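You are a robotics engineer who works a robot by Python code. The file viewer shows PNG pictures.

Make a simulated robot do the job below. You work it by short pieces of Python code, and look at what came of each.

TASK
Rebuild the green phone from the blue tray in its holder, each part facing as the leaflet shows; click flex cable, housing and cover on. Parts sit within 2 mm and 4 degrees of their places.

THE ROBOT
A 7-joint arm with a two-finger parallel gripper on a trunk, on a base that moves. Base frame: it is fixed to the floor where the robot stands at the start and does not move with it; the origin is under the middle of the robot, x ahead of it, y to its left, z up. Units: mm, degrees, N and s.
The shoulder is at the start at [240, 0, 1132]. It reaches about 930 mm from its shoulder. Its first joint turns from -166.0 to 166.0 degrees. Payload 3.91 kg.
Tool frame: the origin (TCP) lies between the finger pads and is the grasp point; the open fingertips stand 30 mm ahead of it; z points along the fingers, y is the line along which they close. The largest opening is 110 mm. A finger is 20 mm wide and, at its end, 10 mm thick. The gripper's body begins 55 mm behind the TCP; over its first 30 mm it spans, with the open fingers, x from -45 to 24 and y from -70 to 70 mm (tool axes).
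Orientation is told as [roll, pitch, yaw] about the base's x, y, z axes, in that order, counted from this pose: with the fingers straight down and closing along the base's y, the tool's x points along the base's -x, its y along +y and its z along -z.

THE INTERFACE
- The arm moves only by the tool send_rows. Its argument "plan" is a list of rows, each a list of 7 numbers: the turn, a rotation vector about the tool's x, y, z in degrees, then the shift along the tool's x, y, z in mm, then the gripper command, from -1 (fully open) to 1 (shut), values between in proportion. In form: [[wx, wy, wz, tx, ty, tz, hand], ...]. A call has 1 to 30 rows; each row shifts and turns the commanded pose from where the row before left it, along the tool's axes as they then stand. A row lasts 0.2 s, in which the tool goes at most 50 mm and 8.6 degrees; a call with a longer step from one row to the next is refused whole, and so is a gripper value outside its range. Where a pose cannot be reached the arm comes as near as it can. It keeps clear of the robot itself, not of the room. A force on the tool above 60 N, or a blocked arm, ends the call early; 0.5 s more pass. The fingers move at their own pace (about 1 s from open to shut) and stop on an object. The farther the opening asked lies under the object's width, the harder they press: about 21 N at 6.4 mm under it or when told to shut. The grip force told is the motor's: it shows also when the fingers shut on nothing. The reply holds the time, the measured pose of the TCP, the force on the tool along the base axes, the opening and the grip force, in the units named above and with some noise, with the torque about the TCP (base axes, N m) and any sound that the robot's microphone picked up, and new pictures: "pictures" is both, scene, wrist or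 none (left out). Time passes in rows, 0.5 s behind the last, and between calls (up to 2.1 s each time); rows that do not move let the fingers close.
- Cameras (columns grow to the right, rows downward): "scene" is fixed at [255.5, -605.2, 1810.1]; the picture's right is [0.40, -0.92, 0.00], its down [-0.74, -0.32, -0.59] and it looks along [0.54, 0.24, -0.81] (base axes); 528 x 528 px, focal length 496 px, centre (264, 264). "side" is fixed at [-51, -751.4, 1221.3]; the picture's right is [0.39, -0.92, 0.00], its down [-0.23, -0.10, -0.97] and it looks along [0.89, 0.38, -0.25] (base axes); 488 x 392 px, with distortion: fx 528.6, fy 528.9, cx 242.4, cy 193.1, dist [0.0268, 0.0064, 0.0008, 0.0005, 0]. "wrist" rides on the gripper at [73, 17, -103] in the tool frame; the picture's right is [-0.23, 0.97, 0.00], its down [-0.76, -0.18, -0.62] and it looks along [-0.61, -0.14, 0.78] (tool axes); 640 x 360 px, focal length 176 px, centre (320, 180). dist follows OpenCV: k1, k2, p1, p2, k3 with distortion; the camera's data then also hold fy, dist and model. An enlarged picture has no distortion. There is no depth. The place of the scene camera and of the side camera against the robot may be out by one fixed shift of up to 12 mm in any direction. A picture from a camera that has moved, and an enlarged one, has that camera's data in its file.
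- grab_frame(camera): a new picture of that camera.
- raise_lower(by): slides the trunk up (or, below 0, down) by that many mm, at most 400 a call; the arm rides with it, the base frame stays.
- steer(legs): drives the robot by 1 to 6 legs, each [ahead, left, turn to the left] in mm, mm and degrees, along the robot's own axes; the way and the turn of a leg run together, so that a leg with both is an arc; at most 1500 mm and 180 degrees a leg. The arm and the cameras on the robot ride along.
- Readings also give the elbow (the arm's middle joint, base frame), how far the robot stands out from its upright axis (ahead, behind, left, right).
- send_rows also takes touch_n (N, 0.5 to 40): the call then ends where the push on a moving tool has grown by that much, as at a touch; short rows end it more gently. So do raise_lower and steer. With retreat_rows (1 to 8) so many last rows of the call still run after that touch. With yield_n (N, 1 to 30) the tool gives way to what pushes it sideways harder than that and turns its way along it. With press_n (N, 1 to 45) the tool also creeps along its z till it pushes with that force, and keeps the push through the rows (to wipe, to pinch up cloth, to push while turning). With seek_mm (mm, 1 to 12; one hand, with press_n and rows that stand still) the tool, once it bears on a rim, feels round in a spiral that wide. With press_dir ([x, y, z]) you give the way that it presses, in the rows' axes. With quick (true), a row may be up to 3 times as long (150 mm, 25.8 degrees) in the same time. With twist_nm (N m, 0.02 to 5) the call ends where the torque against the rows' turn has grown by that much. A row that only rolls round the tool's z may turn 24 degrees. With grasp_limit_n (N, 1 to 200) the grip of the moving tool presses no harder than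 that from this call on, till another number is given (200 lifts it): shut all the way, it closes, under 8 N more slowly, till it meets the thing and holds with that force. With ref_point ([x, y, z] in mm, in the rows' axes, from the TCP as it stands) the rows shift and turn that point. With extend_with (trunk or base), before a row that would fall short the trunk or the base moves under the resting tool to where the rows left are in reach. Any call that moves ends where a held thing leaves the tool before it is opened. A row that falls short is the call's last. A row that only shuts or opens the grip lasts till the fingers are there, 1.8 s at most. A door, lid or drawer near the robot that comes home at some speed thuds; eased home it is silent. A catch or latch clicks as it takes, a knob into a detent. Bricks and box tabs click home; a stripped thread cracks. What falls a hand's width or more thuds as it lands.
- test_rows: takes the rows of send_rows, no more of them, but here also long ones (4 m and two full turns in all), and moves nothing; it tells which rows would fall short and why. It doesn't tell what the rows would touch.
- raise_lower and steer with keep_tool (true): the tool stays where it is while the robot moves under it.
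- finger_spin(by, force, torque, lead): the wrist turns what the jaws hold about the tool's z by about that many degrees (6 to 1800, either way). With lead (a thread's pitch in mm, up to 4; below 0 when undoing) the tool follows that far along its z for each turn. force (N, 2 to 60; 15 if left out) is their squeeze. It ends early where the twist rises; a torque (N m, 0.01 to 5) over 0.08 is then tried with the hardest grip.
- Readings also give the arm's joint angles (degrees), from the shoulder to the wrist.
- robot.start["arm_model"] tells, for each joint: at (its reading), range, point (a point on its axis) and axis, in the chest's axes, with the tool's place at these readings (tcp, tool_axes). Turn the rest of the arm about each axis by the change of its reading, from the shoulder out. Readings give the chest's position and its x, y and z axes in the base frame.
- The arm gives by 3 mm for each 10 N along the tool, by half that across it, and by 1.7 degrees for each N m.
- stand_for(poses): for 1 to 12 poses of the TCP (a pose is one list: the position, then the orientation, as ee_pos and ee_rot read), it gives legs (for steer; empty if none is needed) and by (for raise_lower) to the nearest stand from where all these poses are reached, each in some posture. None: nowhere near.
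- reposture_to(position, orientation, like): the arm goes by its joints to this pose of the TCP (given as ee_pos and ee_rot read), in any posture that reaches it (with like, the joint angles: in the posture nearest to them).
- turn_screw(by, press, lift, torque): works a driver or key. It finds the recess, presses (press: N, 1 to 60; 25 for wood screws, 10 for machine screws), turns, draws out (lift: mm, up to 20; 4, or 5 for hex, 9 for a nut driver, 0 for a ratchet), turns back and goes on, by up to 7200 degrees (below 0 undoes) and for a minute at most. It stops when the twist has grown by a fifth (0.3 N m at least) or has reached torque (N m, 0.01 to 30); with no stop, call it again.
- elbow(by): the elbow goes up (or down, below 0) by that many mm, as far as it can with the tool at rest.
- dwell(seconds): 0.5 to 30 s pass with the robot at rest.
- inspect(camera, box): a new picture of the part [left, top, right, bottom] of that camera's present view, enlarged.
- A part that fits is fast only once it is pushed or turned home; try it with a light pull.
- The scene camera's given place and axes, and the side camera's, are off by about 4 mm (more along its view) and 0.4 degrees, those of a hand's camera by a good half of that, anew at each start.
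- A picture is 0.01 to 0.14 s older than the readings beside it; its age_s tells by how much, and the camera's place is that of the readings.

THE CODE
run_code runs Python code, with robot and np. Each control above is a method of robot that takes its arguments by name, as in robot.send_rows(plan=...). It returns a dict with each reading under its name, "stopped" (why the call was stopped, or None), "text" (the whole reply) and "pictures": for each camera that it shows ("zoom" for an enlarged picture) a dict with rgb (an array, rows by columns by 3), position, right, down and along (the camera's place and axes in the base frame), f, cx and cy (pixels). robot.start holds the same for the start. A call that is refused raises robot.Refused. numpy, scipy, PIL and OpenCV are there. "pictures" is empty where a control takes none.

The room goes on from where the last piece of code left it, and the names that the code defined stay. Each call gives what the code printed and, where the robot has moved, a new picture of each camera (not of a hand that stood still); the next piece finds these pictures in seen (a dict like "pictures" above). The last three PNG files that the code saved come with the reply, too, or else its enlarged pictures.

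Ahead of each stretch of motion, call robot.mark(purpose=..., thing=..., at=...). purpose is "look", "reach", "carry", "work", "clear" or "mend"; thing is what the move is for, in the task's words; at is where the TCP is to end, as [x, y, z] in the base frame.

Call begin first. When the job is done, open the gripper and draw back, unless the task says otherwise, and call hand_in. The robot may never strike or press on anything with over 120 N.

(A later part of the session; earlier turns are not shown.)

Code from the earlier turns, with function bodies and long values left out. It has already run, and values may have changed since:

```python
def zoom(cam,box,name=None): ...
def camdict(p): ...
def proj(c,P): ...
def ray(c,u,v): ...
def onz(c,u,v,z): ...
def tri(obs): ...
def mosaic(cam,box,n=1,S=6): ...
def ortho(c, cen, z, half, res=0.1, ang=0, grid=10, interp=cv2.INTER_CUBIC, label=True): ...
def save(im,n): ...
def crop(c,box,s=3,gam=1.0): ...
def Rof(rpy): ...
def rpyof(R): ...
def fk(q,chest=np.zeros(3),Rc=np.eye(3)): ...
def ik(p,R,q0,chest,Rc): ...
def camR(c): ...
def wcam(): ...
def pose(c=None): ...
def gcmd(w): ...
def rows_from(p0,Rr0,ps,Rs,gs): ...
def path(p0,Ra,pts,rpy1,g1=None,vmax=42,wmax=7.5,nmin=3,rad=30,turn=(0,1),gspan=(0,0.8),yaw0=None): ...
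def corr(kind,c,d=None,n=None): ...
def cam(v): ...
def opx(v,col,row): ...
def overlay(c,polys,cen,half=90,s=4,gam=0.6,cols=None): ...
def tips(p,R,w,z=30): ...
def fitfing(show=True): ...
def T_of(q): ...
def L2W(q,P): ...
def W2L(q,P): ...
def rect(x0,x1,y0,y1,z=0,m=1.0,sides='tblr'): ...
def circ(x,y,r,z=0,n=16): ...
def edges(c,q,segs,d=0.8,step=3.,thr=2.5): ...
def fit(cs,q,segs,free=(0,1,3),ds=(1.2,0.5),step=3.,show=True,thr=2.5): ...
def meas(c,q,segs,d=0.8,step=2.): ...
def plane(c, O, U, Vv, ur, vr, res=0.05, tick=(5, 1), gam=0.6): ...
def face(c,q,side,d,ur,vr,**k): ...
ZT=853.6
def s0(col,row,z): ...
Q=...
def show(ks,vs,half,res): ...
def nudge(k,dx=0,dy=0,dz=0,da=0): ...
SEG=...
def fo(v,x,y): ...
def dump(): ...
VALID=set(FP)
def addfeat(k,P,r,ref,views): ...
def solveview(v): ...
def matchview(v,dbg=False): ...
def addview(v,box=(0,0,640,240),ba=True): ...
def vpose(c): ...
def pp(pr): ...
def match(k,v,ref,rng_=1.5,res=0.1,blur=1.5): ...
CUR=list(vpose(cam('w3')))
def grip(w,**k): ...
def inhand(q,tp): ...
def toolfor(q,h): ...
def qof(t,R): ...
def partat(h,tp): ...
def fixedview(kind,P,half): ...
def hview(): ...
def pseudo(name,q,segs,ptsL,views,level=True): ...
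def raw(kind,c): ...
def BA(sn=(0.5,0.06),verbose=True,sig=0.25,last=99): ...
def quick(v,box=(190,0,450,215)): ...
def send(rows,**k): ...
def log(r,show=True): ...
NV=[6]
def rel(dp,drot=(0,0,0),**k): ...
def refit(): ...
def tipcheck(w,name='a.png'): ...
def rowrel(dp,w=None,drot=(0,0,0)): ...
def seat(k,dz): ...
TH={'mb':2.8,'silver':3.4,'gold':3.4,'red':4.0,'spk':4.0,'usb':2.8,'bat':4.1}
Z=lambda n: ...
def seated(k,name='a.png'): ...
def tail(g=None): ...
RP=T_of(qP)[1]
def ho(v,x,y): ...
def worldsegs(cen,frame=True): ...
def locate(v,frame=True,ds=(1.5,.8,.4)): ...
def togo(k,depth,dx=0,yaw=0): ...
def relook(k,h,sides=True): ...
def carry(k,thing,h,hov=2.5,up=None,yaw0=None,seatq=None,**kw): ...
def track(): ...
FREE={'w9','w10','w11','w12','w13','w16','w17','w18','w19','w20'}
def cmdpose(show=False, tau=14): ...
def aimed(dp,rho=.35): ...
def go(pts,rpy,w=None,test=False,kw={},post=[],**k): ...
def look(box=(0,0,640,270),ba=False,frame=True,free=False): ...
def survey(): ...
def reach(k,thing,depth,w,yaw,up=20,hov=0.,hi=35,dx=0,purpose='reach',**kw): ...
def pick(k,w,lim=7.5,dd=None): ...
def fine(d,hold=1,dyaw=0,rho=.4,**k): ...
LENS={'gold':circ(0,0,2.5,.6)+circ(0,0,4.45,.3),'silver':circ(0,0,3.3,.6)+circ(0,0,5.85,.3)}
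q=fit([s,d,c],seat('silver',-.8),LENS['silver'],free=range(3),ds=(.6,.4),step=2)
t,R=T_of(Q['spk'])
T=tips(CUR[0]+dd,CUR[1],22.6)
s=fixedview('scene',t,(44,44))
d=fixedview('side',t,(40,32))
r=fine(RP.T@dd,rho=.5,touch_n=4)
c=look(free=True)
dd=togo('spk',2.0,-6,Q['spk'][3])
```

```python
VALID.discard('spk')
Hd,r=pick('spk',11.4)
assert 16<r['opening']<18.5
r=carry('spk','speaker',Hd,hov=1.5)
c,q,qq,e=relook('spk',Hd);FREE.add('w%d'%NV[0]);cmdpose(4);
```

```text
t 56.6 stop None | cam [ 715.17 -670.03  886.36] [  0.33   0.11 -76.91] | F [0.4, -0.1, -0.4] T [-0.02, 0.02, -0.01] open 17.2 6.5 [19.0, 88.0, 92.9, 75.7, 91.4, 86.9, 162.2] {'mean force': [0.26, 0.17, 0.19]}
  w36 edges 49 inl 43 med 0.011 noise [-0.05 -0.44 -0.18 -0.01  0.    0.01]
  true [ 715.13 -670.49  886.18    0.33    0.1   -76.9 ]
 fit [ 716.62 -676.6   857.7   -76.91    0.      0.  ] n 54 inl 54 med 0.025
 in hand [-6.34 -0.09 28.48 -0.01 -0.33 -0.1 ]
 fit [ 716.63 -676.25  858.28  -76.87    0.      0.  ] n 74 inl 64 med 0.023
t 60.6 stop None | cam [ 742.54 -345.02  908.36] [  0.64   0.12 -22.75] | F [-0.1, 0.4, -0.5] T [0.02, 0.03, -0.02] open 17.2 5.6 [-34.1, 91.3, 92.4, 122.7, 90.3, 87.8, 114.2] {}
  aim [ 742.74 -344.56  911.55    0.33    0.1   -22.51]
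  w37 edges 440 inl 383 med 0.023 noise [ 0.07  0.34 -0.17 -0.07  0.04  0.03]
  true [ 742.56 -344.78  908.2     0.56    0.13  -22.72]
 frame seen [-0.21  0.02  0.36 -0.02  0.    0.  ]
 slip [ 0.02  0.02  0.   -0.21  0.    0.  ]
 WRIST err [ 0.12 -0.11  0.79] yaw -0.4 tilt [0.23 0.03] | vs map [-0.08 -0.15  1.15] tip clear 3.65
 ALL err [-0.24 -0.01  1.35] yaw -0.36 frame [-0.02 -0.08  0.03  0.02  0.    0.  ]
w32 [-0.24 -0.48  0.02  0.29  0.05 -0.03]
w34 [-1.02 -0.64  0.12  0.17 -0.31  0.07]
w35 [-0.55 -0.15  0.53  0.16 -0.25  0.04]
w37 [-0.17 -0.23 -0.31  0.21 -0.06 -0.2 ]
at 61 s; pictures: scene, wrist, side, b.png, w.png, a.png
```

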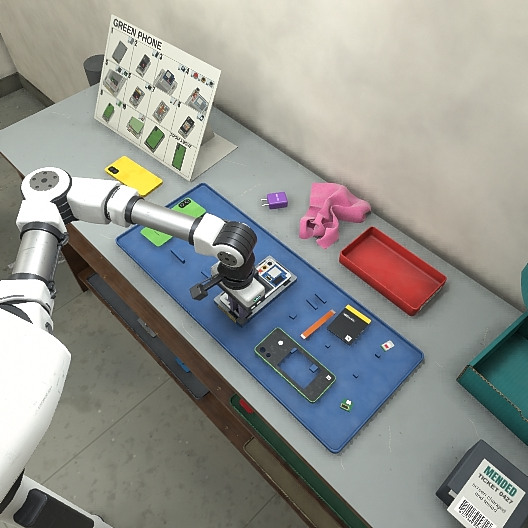

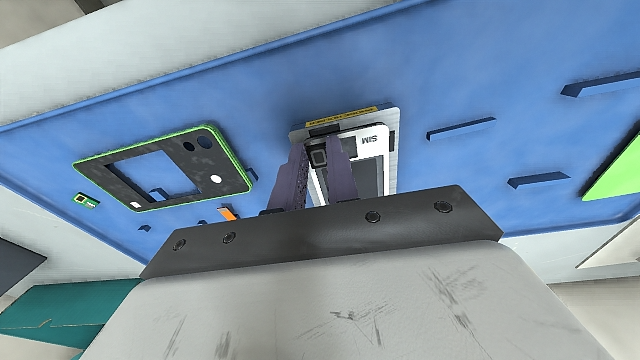

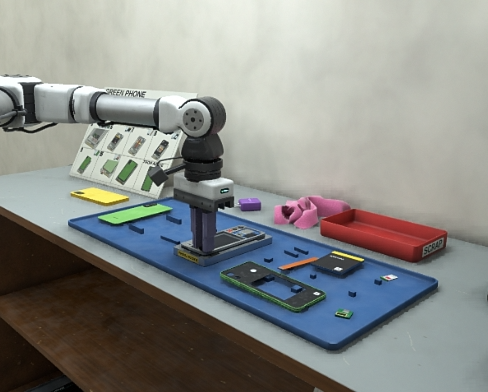

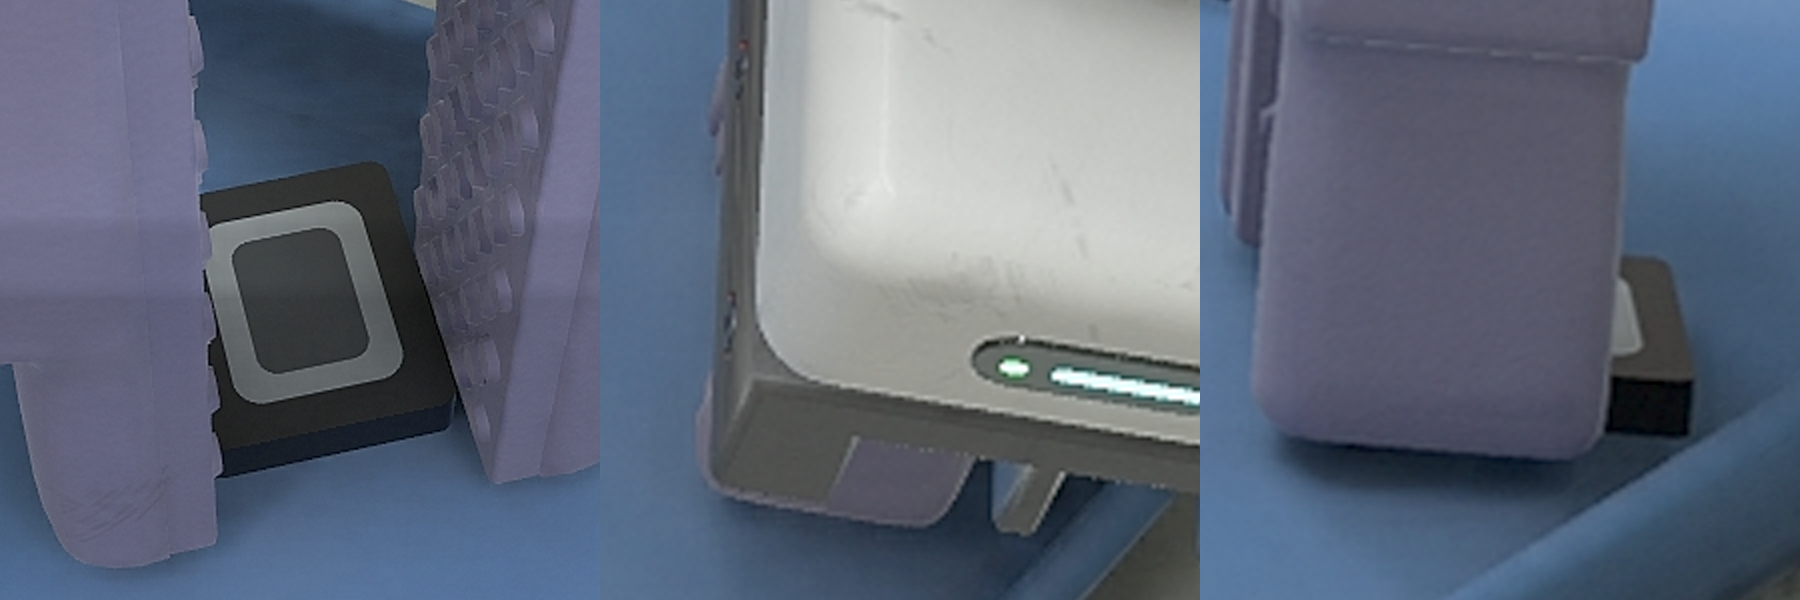

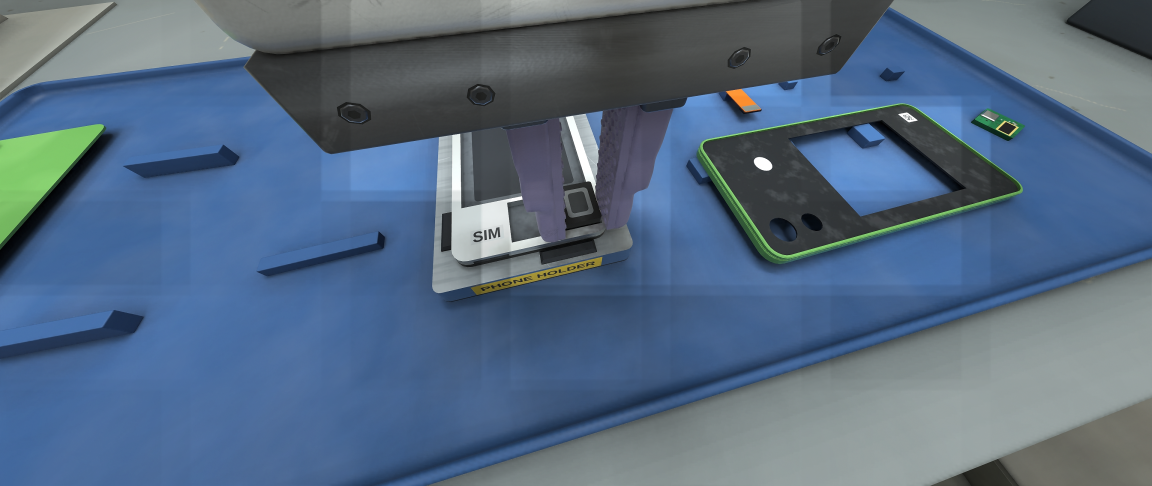

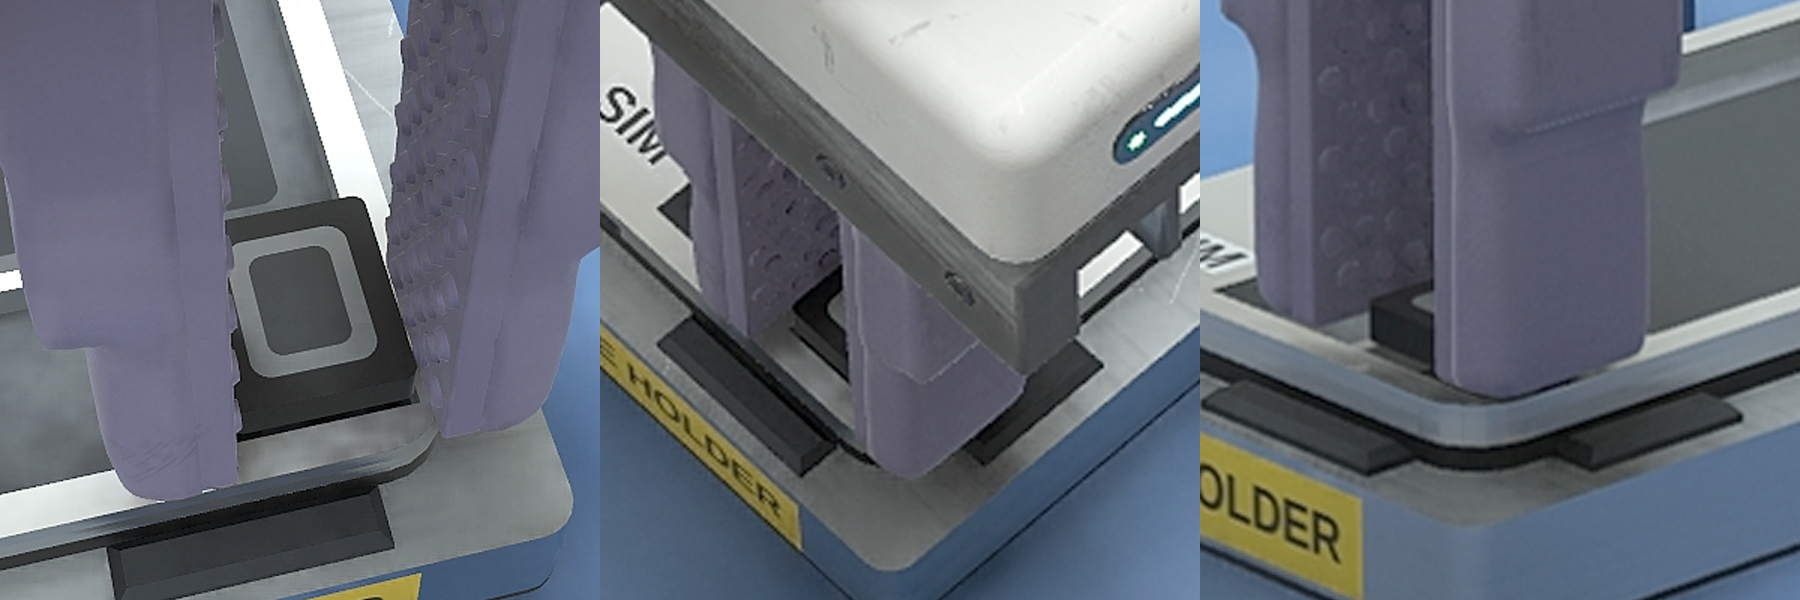

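```python
r=fine([.1,.08,-2.9])
c,q,qq,e=relook('spk',Hd)
```

```text
cmd [ 0.02 -0.1  -3.09]
t 61.5 stop None | cam [ 742.86 -344.81  906.35] [  0.6    0.13 -22.79] | F [0.0, -0.8, 0.2] T [0.0, 0.01, 0.01] open 17.2 6.4 [-34.1, 91.1, 92.7, 122.6, 90.6, 87.6, 114.2] {}
  w38 edges 438 inl 381 med 0.025 noise [-0.28 -0.04 -0.22 -0.03  0.02  0.06]
  true [ 742.6  -344.85  906.15    0.57    0.13  -22.72]
 frame seen [-0.2   0.    0.34 -0.04  0.    0.  ]
 slip [ 0.02  0.02  0.   -0.11  0.    0.  ]
 WRIST err [ 0.19 -0.18 -1.24] yaw -0.27 tilt [0.24 0.03] | vs map [-0.02 -0.2  -0.9 ] tip clear 1.59
 ALL err [-0.15 -0.05 -0.78] yaw -0.25 frame [-0.02 -0.09  0.04  0.03  0.    0.  ]
at 62 s; pictures: scene, wrist, side, w.png, a.png
```

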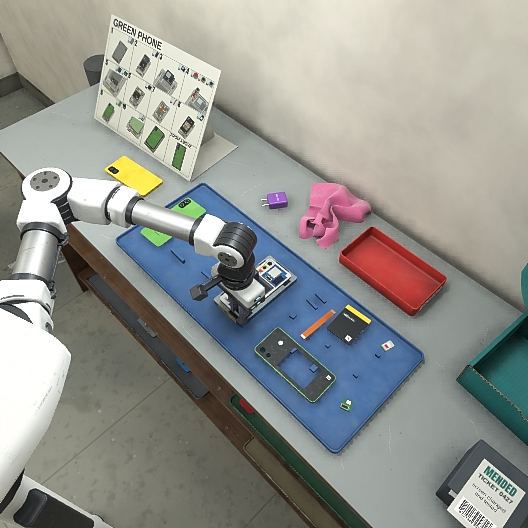

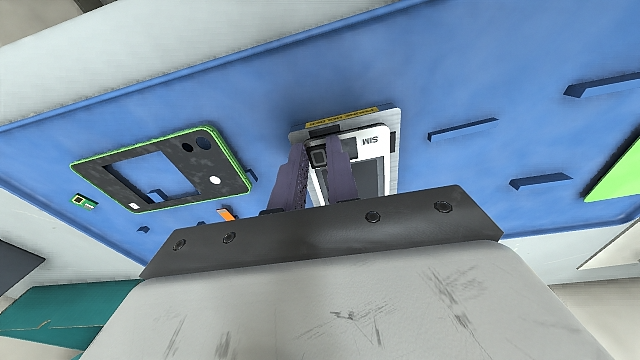

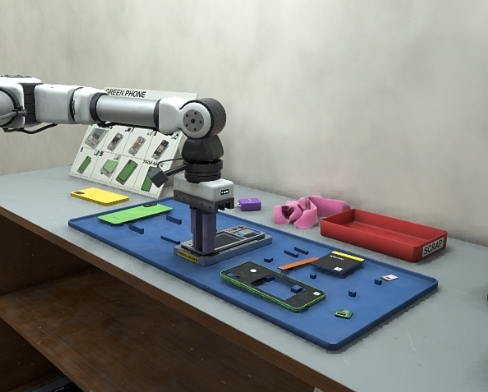

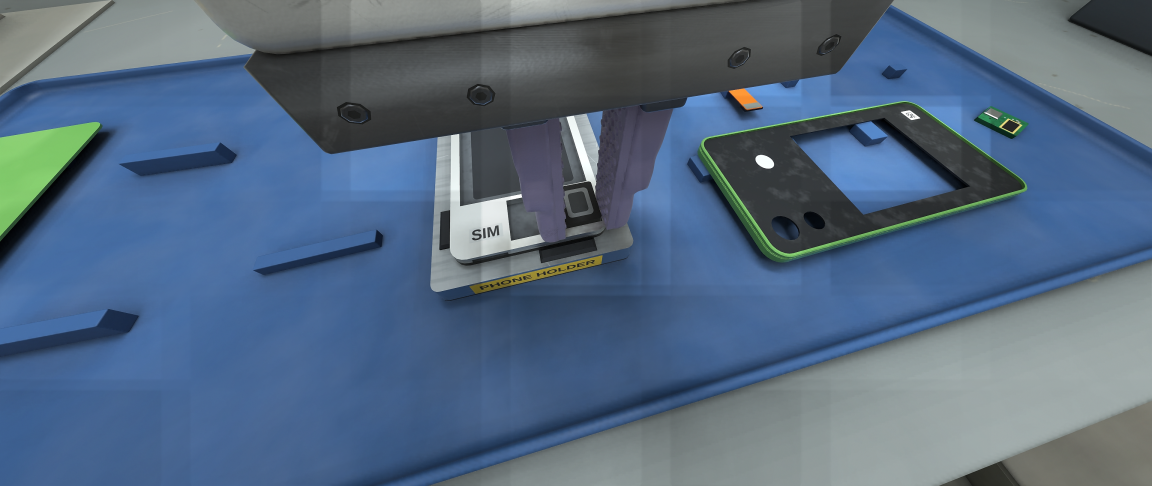

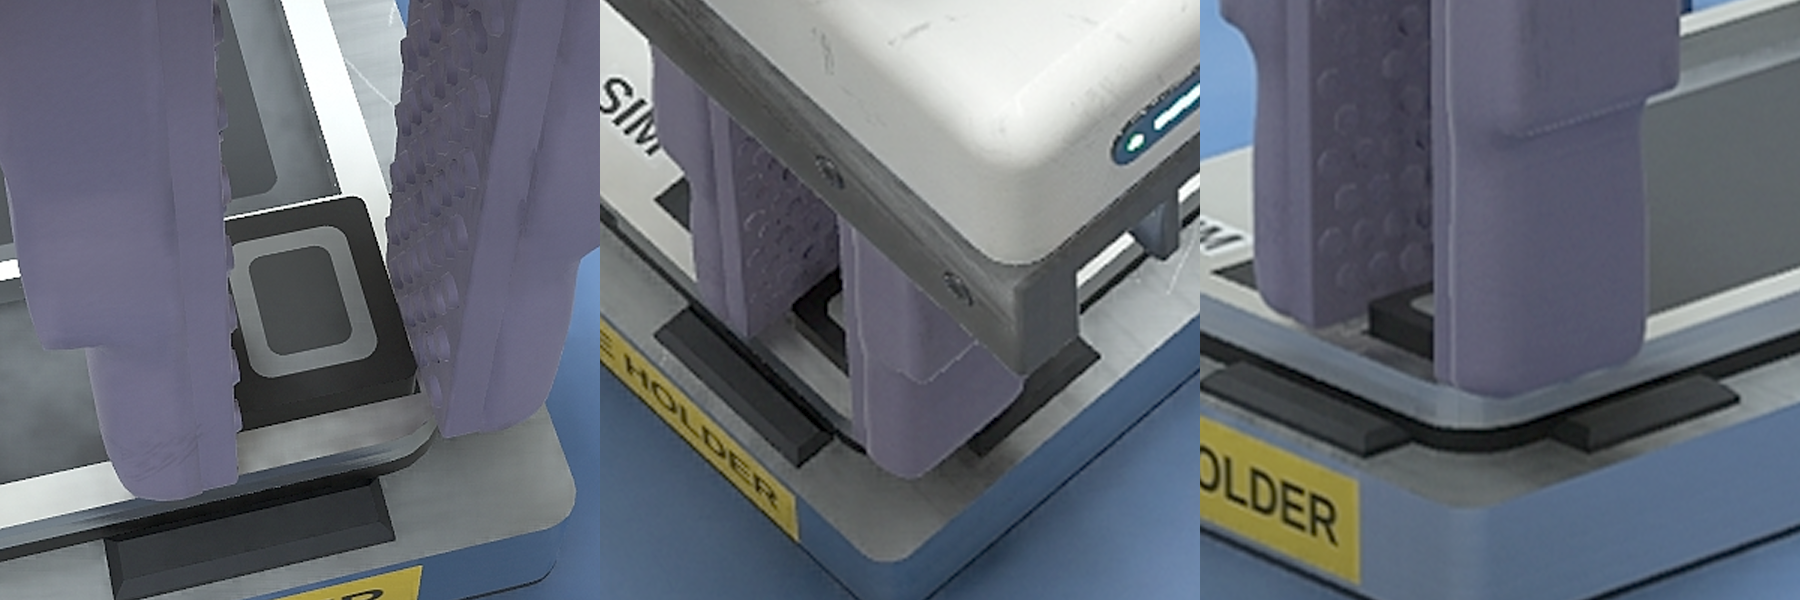

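```python
FREE.add('w38')
robot.mark(purpose='clear',thing='speaker',at=CUR[0].round(1).tolist())
r=grip(30)
c,s,d,qq,qs=seated('spk')
q=fit([s,d,c],seat('spk',-.2),SEG['spk'][4:],free=range(4),ds=(.6,.4),step=2);print('spk',W2L(seat('spk',-.2),q[:3]))
print(len(edges(c,Q['usb'],SEG['usb'],.5,2)));dump()
```

```text
t 62.1 stop None | cam [ 742.87 -344.83  906.46] [  0.6    0.13 -22.78] | F [0.2, -0.5, -0.7] T [-0.04, 0.04, 0.02] open 30.3 0.0 [-34.1, 91.1, 92.7, 122.6, 90.6, 87.6, 114.2] {'mean force': [0.0, -0.24, -0.16]}
  w39 edges 460 inl 435 med 0.029 noise [-0.27 -0.01 -0.32 -0.04  0.01  0.06]
  true [ 742.62 -344.84  906.16    0.56    0.13  -22.72]
frame [-0.2   0.03  0.35 -0.03  0.    0.  ] [ 0.01 -0.05  0.01  0.01  0.    0.  ]
 fit [ 748.37 -347.1   874.38  -22.76    0.      0.  ] n 61 inl 60 med 0.022
spk [-0.11557009 -0.26162104  0.02497616]
32
at 62 s; pictures: scene, wrist, side, w.png, a.png
```

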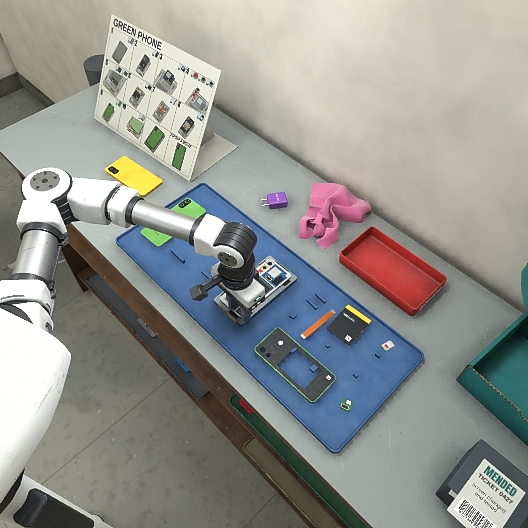

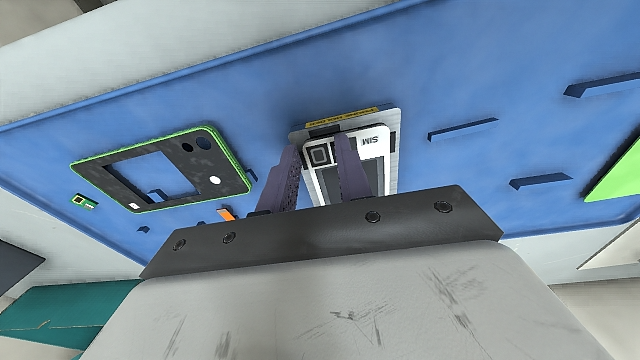

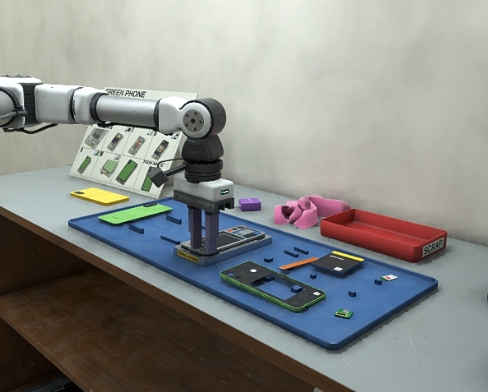

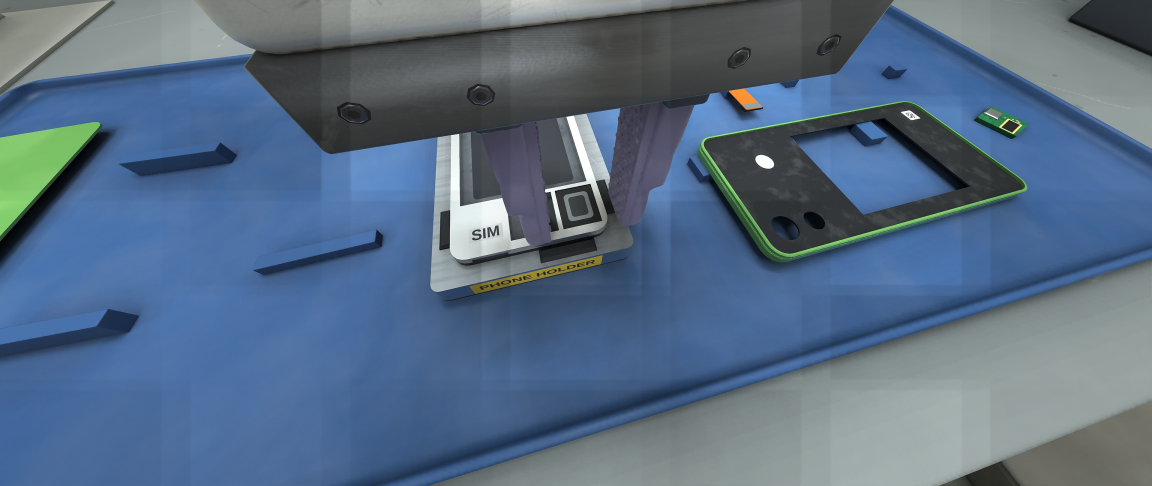

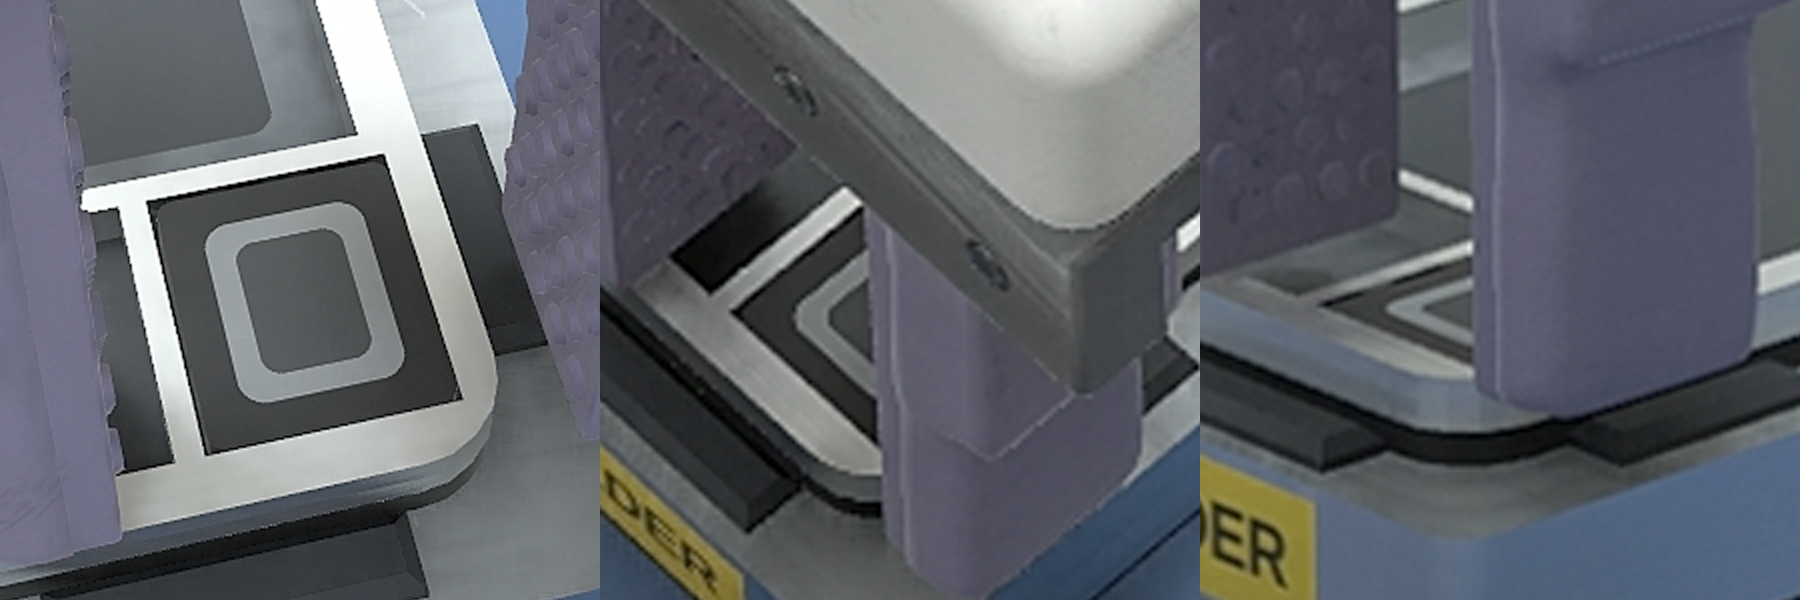

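```python
Q['usb']=fit([cam(v) for v in('S0','D0','w16','w17','w35')],Q['usb'],SEG['usb'],free=range(4),ds=(.5,.4),step=2)
for v in('w16','w35','S0'):print(meas(cam(v),Q['usb'],rect(1,8.6,-10,5,z=.05)+rect(2,7.6,-9,4,z=.05),.45).round(2))
for v in('w10','w9'):print(meas(cam(v),Q['mb'],rect(-19.55,-11.95,-1.5,13.5,z=.05)+rect(-18.55,-12.95,-.5,12.5,z=.05),.45).round(2))
c,dd=reach('usb','charging board',1.6,30,Q['usb'][3]-180,hi=45)
```

```text
fit [ 642.24 -621.75  856.6   176.17    0.      0.  ] n 161 inl 148 med 0.032
[  8.55   0.94   5.07 -10.02   7.55   1.94   4.07  -8.99]
[  8.55   0.93   4.98 -10.1    7.54   1.94   3.99  -9.08]
[  8.54   0.91   4.99 -10.1    7.52   1.92   3.99  -9.08]
[-11.91 -19.51  13.53  -1.51 -12.92 -18.51  12.53  -0.51]
[-11.91 -19.51  13.54  -1.5  -12.92 -18.51  12.54  -0.5 ]
t 65.7 stop None | cam [ 642.32 -620.48  883.54] [ 0.    0.12 -3.71] | F [0.5, -0.4, -0.2] T [0.0, -0.01, -0.01] open 30.3 0.0 [11.9, 89.0, 94.2, 96.8, 91.3, 85.8, 75.0] {}
  aim [ 642.24 -621.75  888.      0.      0.     -3.83]
  w40 edges 427 inl 409 med 0.02 noise [-0.14 -0.23  1.51 -0.03  0.06 -0.02]
  true [ 642.07 -620.78  884.99   -0.03    0.18   -3.73]
 fit [ 642.26 -621.72  856.6   176.04    0.      0.  ] n 35 inl 35 med 0.006
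 part seen [ 0.02  0.03  0.   -0.13  0.    0.  ]
to go [ 0.26 -0.96  0.01] tool axes [-0.33 -0.94 -0.01]
at 66 s; pictures: scene, wrist, side, w.png
```

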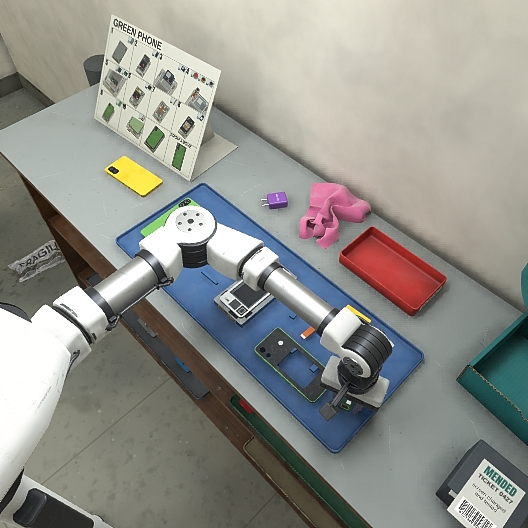

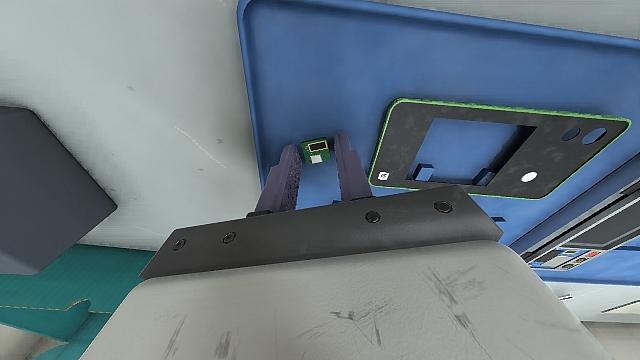

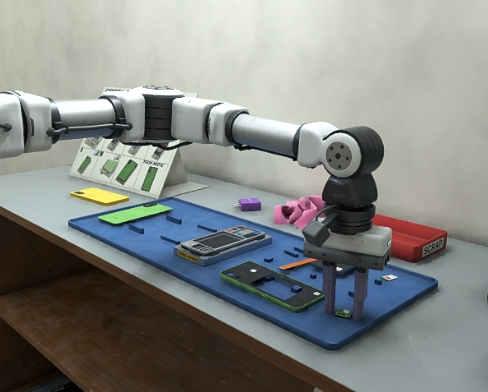

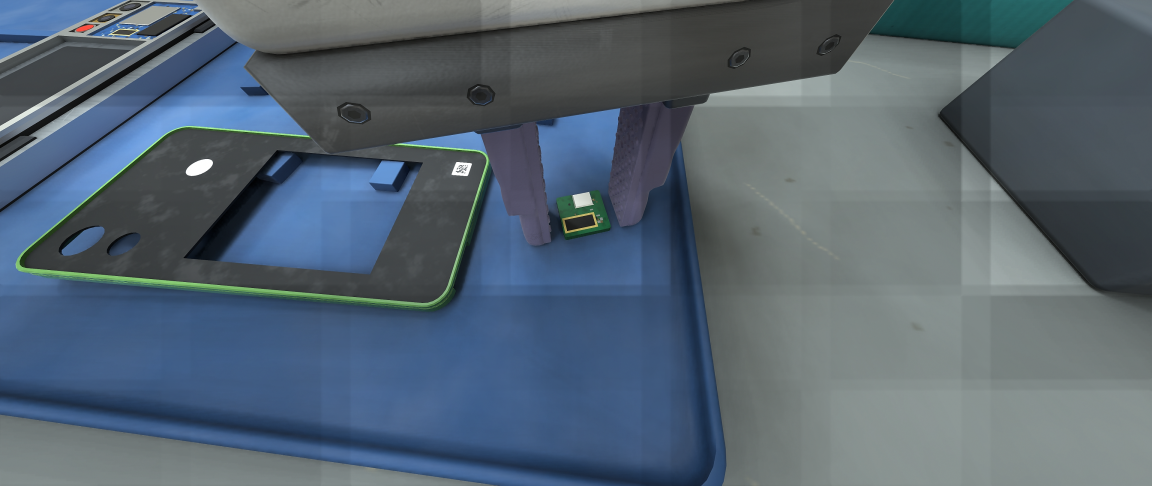

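```python
SEG['usbi']=rect(.95,8.55,-10.03,5.03,z=.05)+rect(1.95,7.55,-9.03,4.03,z=.05)
SEG['mbi']=rect(-19.52,-11.92,-1.5,13.53,z=.05)+rect(-18.52,-12.92,-.5,12.53,z=.05)
SEG['usb']=SEG['usb']+SEG['usbi']
VALID.discard('usb')
Hd,r=pick('usb',15)
assert 19.5<r['opening']<22
def carry(k,thing,h,hov=1.5,seatq=None,turn=(.12,.85),wmax=7.5,lift=20,**kw):
    p,e=toolfor(seat(k,TH[k]+hov+3) if seatq is None else seatq+[0,0,hov+3,0,0,0],h)
    robot.mark(purpose='carry',thing=thing,at=(p-[0,0,hov+4]).round(1).tolist())
    return go([np.r_[CUR[0][:2],p[2]+lift],p+[0,0,lift],p],e,vmax=34,rad=20,turn=turn,wmax=wmax,post=tail(),**kw)
r=carry('usb','charging board',Hd,hov=2,turn=(.06,.97),wmax=8.5)
c,q,qq,e=relook('usb',Hd);FREE.add('w%d'%NV[0]);cmdpose(4);
```

```text
t 67.1 stop None | cam [ 642.31 -620.47  883.44] [ 0.    0.13 -3.7 ] | F [-0.1, 0.2, -0.8] T [0.05, 0.04, 0.01] open 20.9 6.1 [11.9, 89.1, 94.2, 96.8, 91.3, 85.8, 75.0] {'mean force': [0.12, 0.24, 0.04]}
  w41 edges 406 inl 390 med 0.023 noise [-0.03 -0.16  1.38 -0.02  0.05 -0.02]
  true [ 642.18 -620.69  884.76   -0.02    0.18   -3.72]
 fit [ 642.32 -620.83  856.6   176.01    0.      0.  ] n 66 inl 63 med 0.018
 in hand [ -0.24  -0.11  28.16 179.73  -0.03   0.18]
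 fit [ 642.35 -620.82  856.51  175.89    0.      0.  ] n 197 inl 173 med 0.03
t 72.8 stop None | cam [ 757.26 -326.72  906.86] [ -0.01   0.27 157.64] | F [-0.7, -0.8, 0.8] T [0.0, 0.01, 0.04] open 20.9 5.8 [-36.9, 92.6, 93.5, 121.8, 89.9, 85.6, -62.5] {}
  aim [ 757.19 -326.52  910.52   -0.02    0.18  157.75]
  w42 edges 446 inl 399 med 0.053 noise [-0.11  0.04  0.16 -0.03  0.03  0.04]
  true [ 757.07 -326.78  907.03    0.03    0.26  157.69]
 frame seen [ 0.15 -0.14  0.33 -0.06  0.    0.  ]
 slip [-0.04 -0.1   0.    0.23  0.    0.  ]
 WRIST err [-0.16 -0.41  1.18] yaw 0.23 tilt [-0.06 -0.08] | vs map [ 0.03 -0.42  1.51] tip clear 2.47
 ALL err [-0.05 -0.29  1.26] yaw 0.09 frame [-0.03 -0.06  0.05  0.02  0.    0.  ]
w37 [-0.16 -0.29 -0.36  0.2  -0.07 -0.18]
w38 [-0.13 -0.26  0.67  0.21 -0.07 -0.18]
w40 [-0.1   0.88 -0.01 -0.01  0.18  0.11]
w42 [-0.12 -0.23 -0.43 -0.07 -0.04 -0.06]
at 73 s; pictures: scene, wrist, side, b.png, w.png, a.png
```

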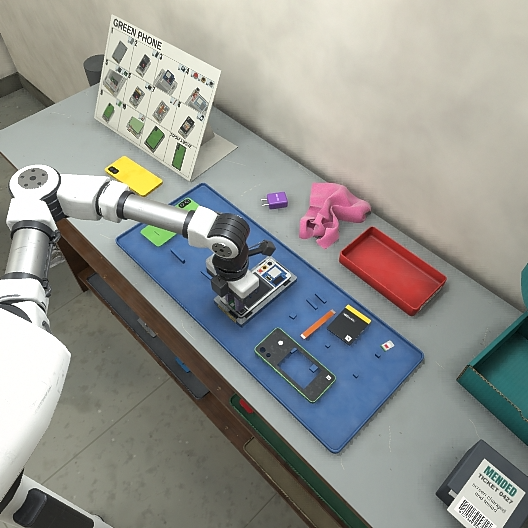

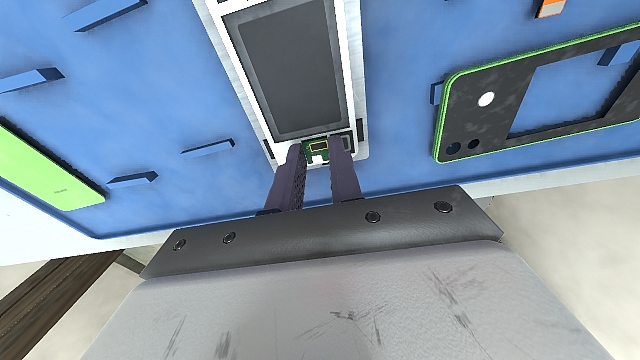

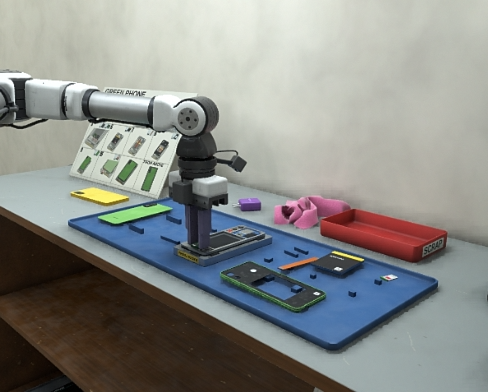

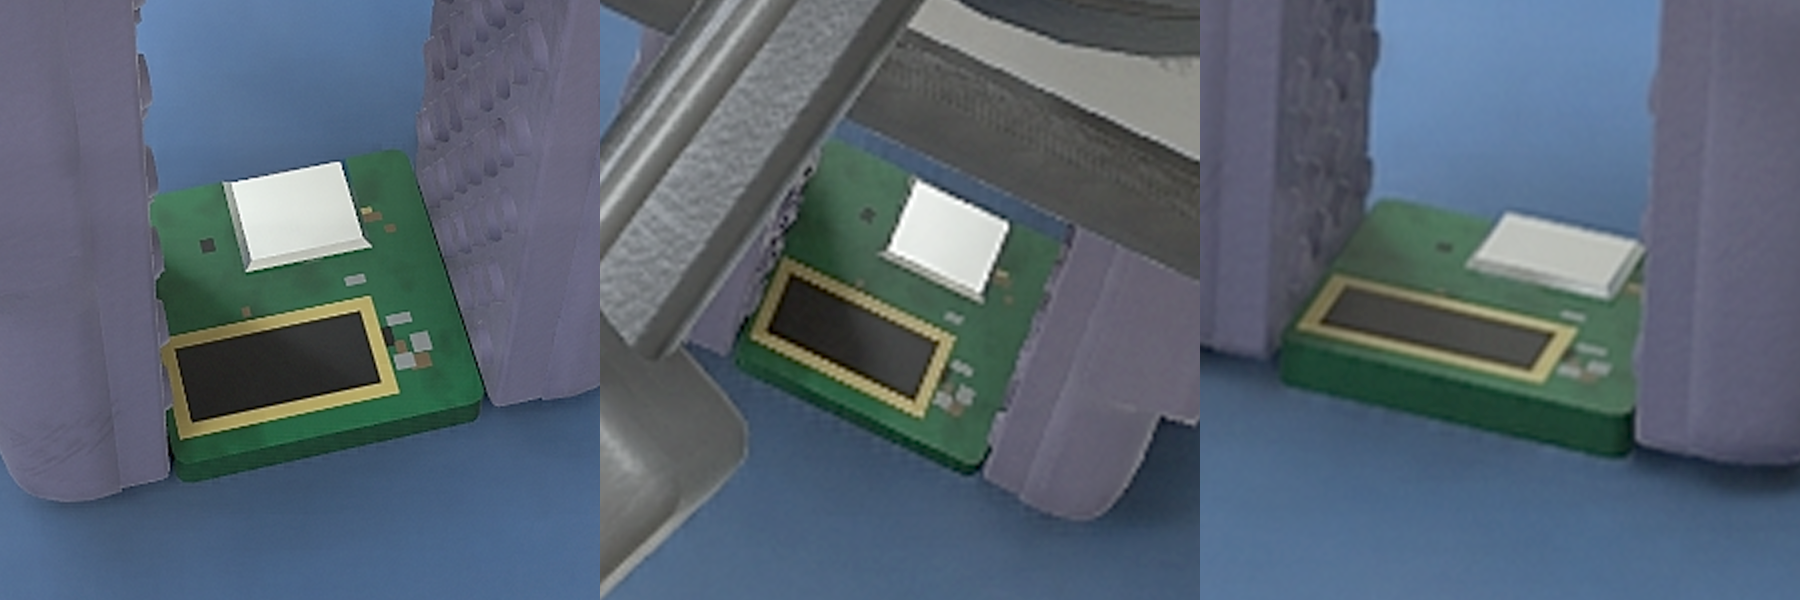

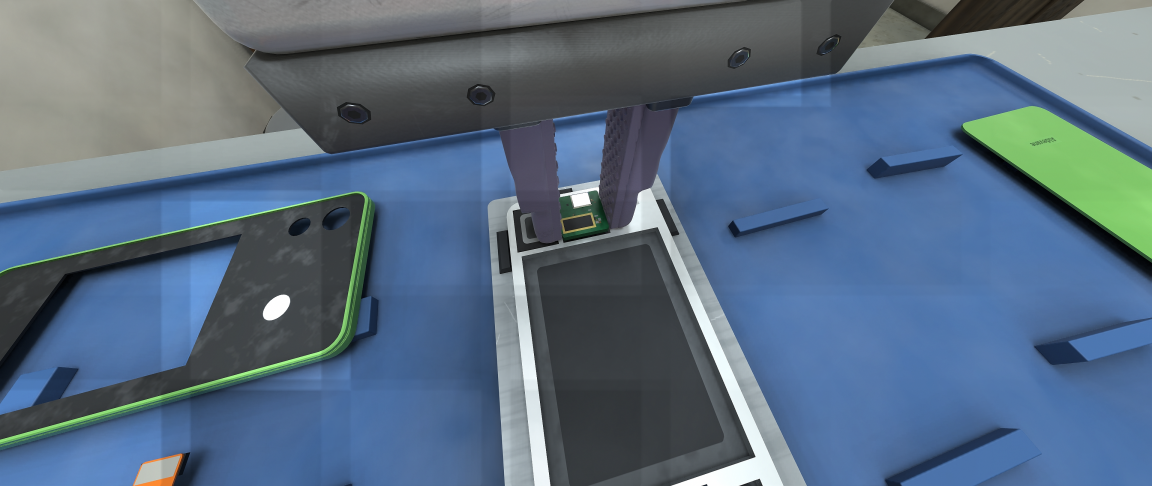

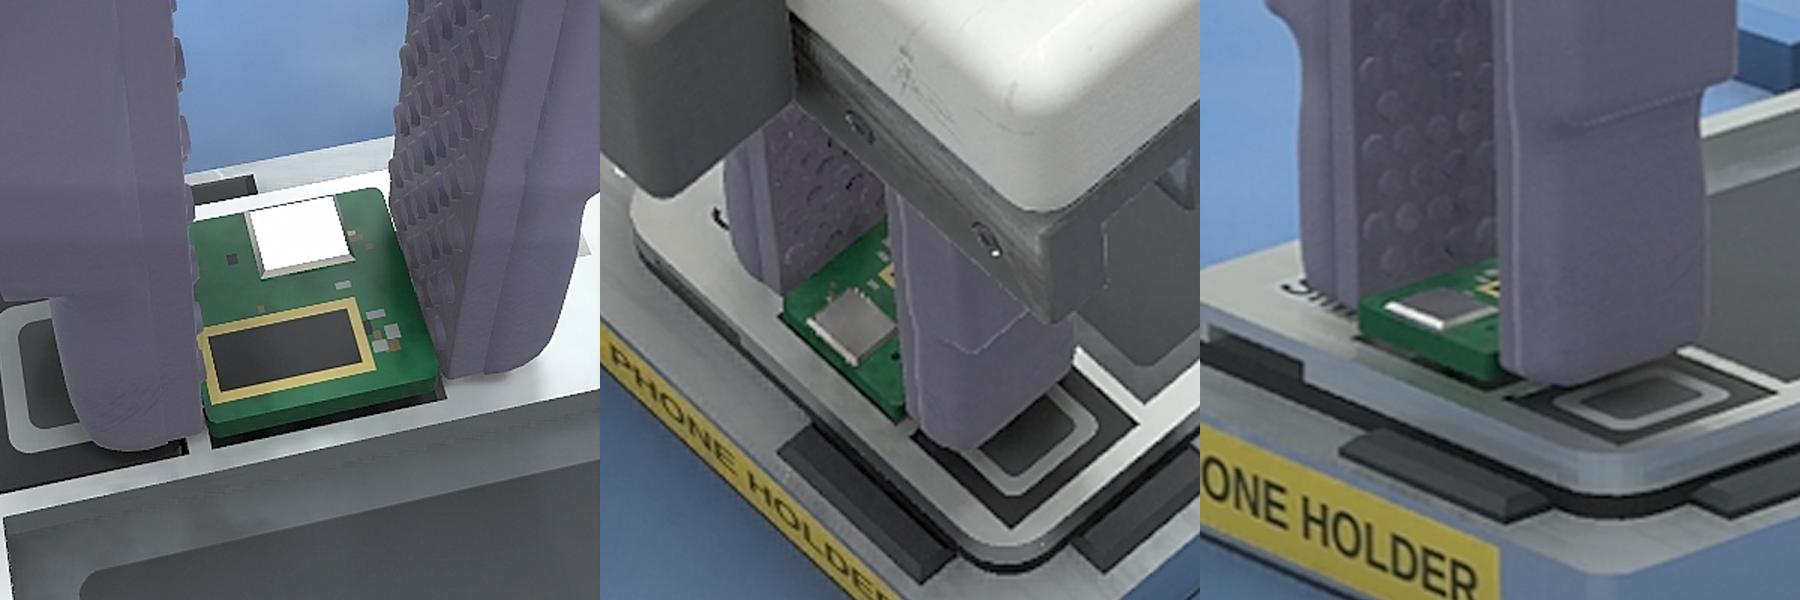

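```python
r=fine([.1,.35,-1.8])
c,q,qq,e=relook('usb',Hd)
```

```text
cmd [ 0.16  0.15 -2.06]
t 73.7 stop None | cam [ 758.13 -328.58  904.85] [  0.03   0.35 157.7 ] | F [-0.5, -0.3, -0.1] T [0.0, -0.02, -0.01] open 20.9 6.1 [-36.9, 92.4, 93.8, 121.8, 90.2, 85.4, -62.5] {}
  w43 edges 442 inl 389 med 0.053 noise [-0.98  1.77 -0.05  0.01  0.05 -0.02]
  true [ 757.07 -326.76  904.87    0.03    0.29  157.67]
 frame seen [ 0.16 -0.14  0.33 -0.05  0.    0.  ]
 slip [-0.03 -0.1   0.    0.1   0.    0.  ]
 WRIST err [-0.14 -0.38 -0.98] yaw 0.07 tilt [-0.06 -0.12] | vs map [ 0.05 -0.39 -0.65] tip clear 0.31
 ALL err [-0.04 -0.26 -0.9 ] yaw -0.12 frame [-0.03 -0.05  0.04  0.03  0.    0.  ]
at 74 s; pictures: scene, wrist, side, w.png, a.png
```

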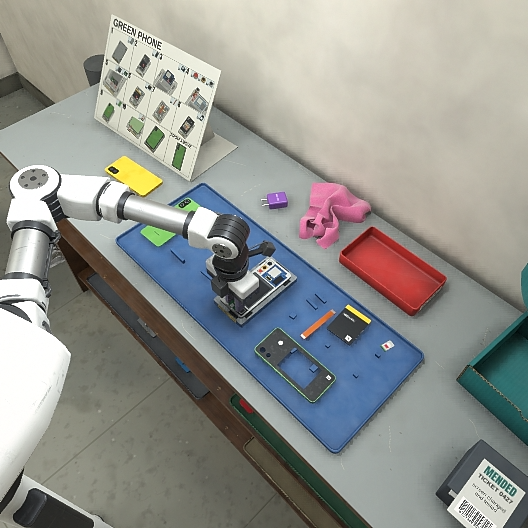

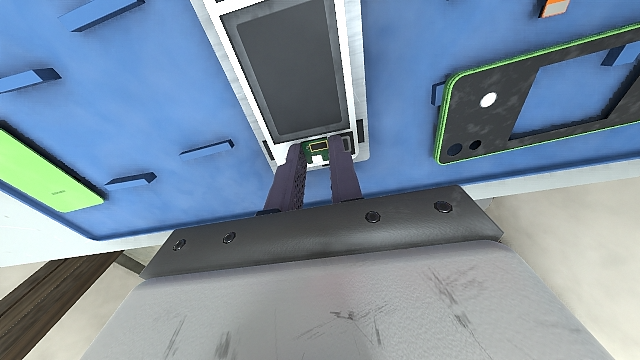

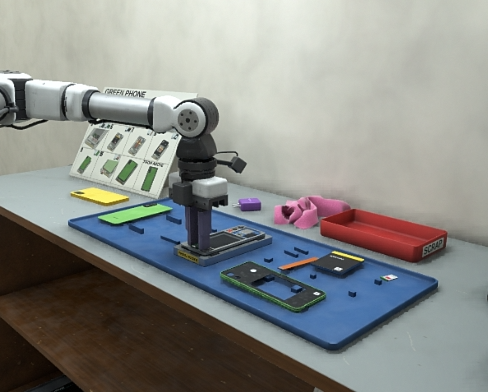

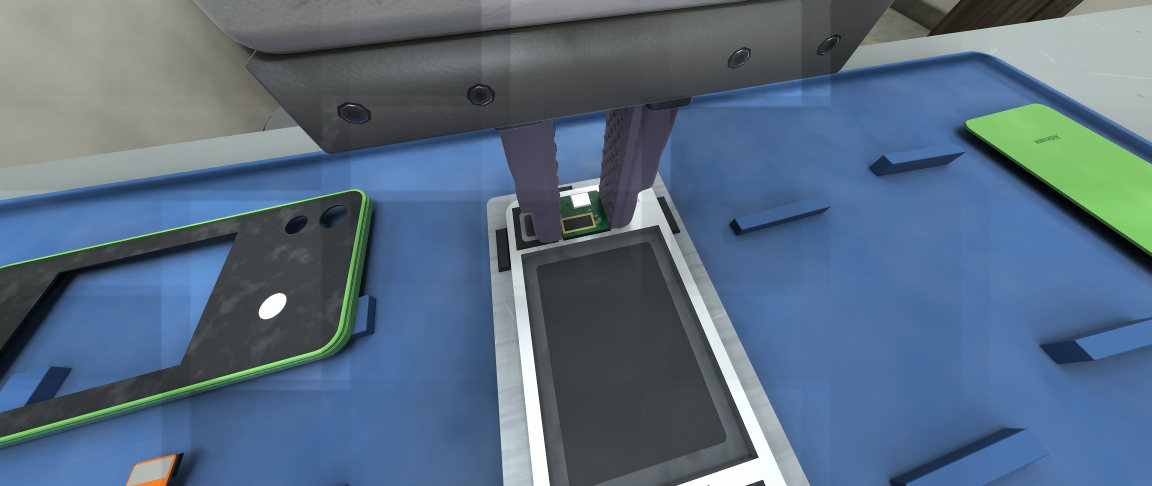

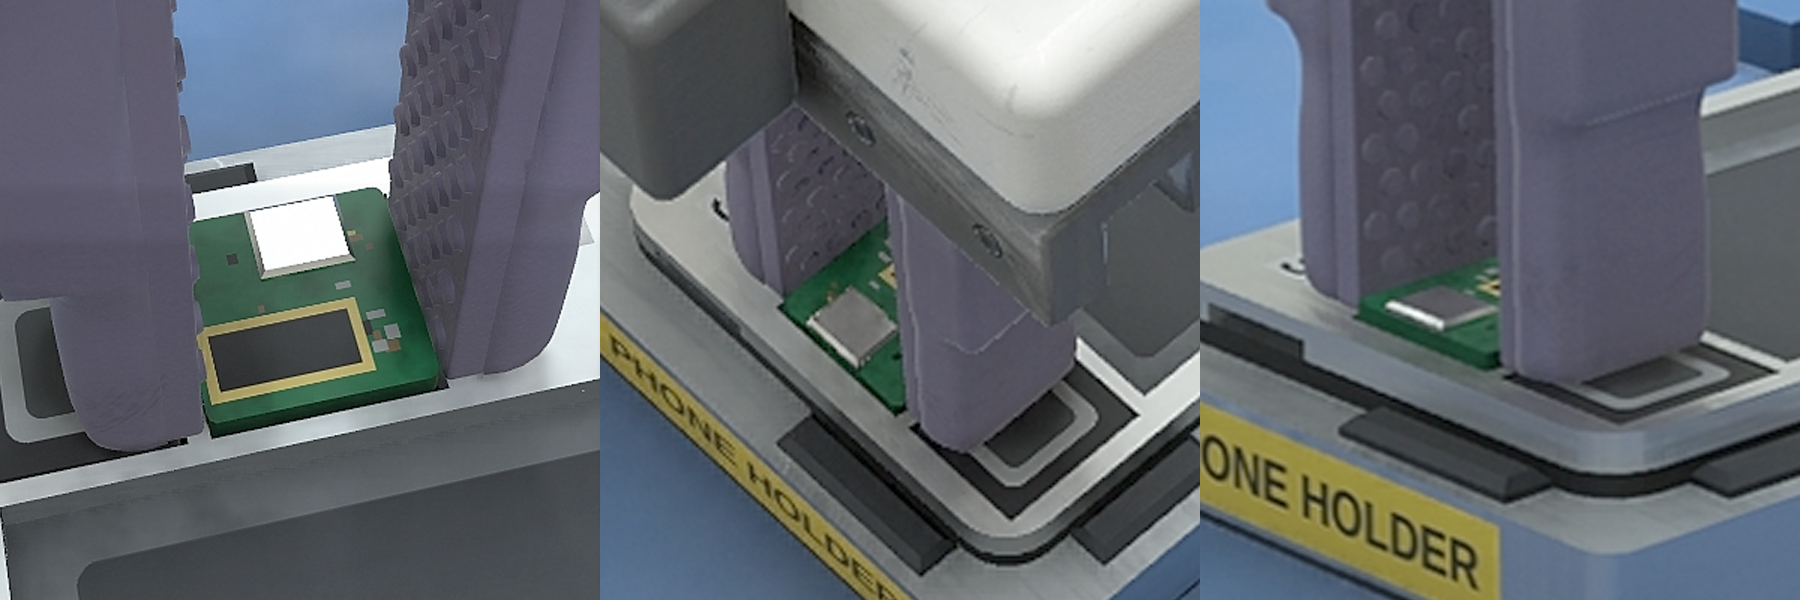

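```python
FREE.add('w43')
robot.mark(purpose='clear',thing='charging board',at=CUR[0].round(1).tolist())
r=grip(27)
c,s,d,qq,qs=seated('usb')
q=fit([s,d,c],seat('usb',-1.4),SEG['usbi'],free=range(4),ds=(.5,.4),step=2);print('usb',W2L(seat('usb',-1.4),q[:3]))
print(W2L(Q['flex'],L2W(Q['bat'],[[x,y,-2] for x in(-10,10) for y in(36,46)])).round(1))
```

```text
t 74.5 stop None | cam [ 758.12 -328.58  904.86] [  0.03   0.34 157.7 ] | F [-0.3, -1.3, -0.1] T [0.0, -0.04, 0.01] open 27.2 0.0 [-36.9, 92.4, 93.8, 121.8, 90.2, 85.4, -62.5] {'mean force': [-0.03, -0.08, 0.04]}
  w44 edges 458 inl 411 med 0.051 noise [-0.99  1.75 -0.07  0.01  0.05 -0.02]
  true [ 757.05 -326.78  904.85    0.04    0.29  157.68]
frame [ 0.14 -0.14  0.33 -0.05  0.    0.  ] [-0.03 -0.05  0.04  0.02  0.    0.  ]
 fit [ 757.17 -326.36  873.22  -22.25    0.      0.  ] n 62 inl 57 med 0.014
usb [0.07266158 0.01529621 0.06235546]
[[ 31.6 -12.7   5.8]
 [ 30.7  -2.7   5.6]
 [ 51.5 -10.9   7.3]
 [ 50.6  -0.9   7.2]]
at 75 s; pictures: scene, wrist, side, w.png, a.png
```

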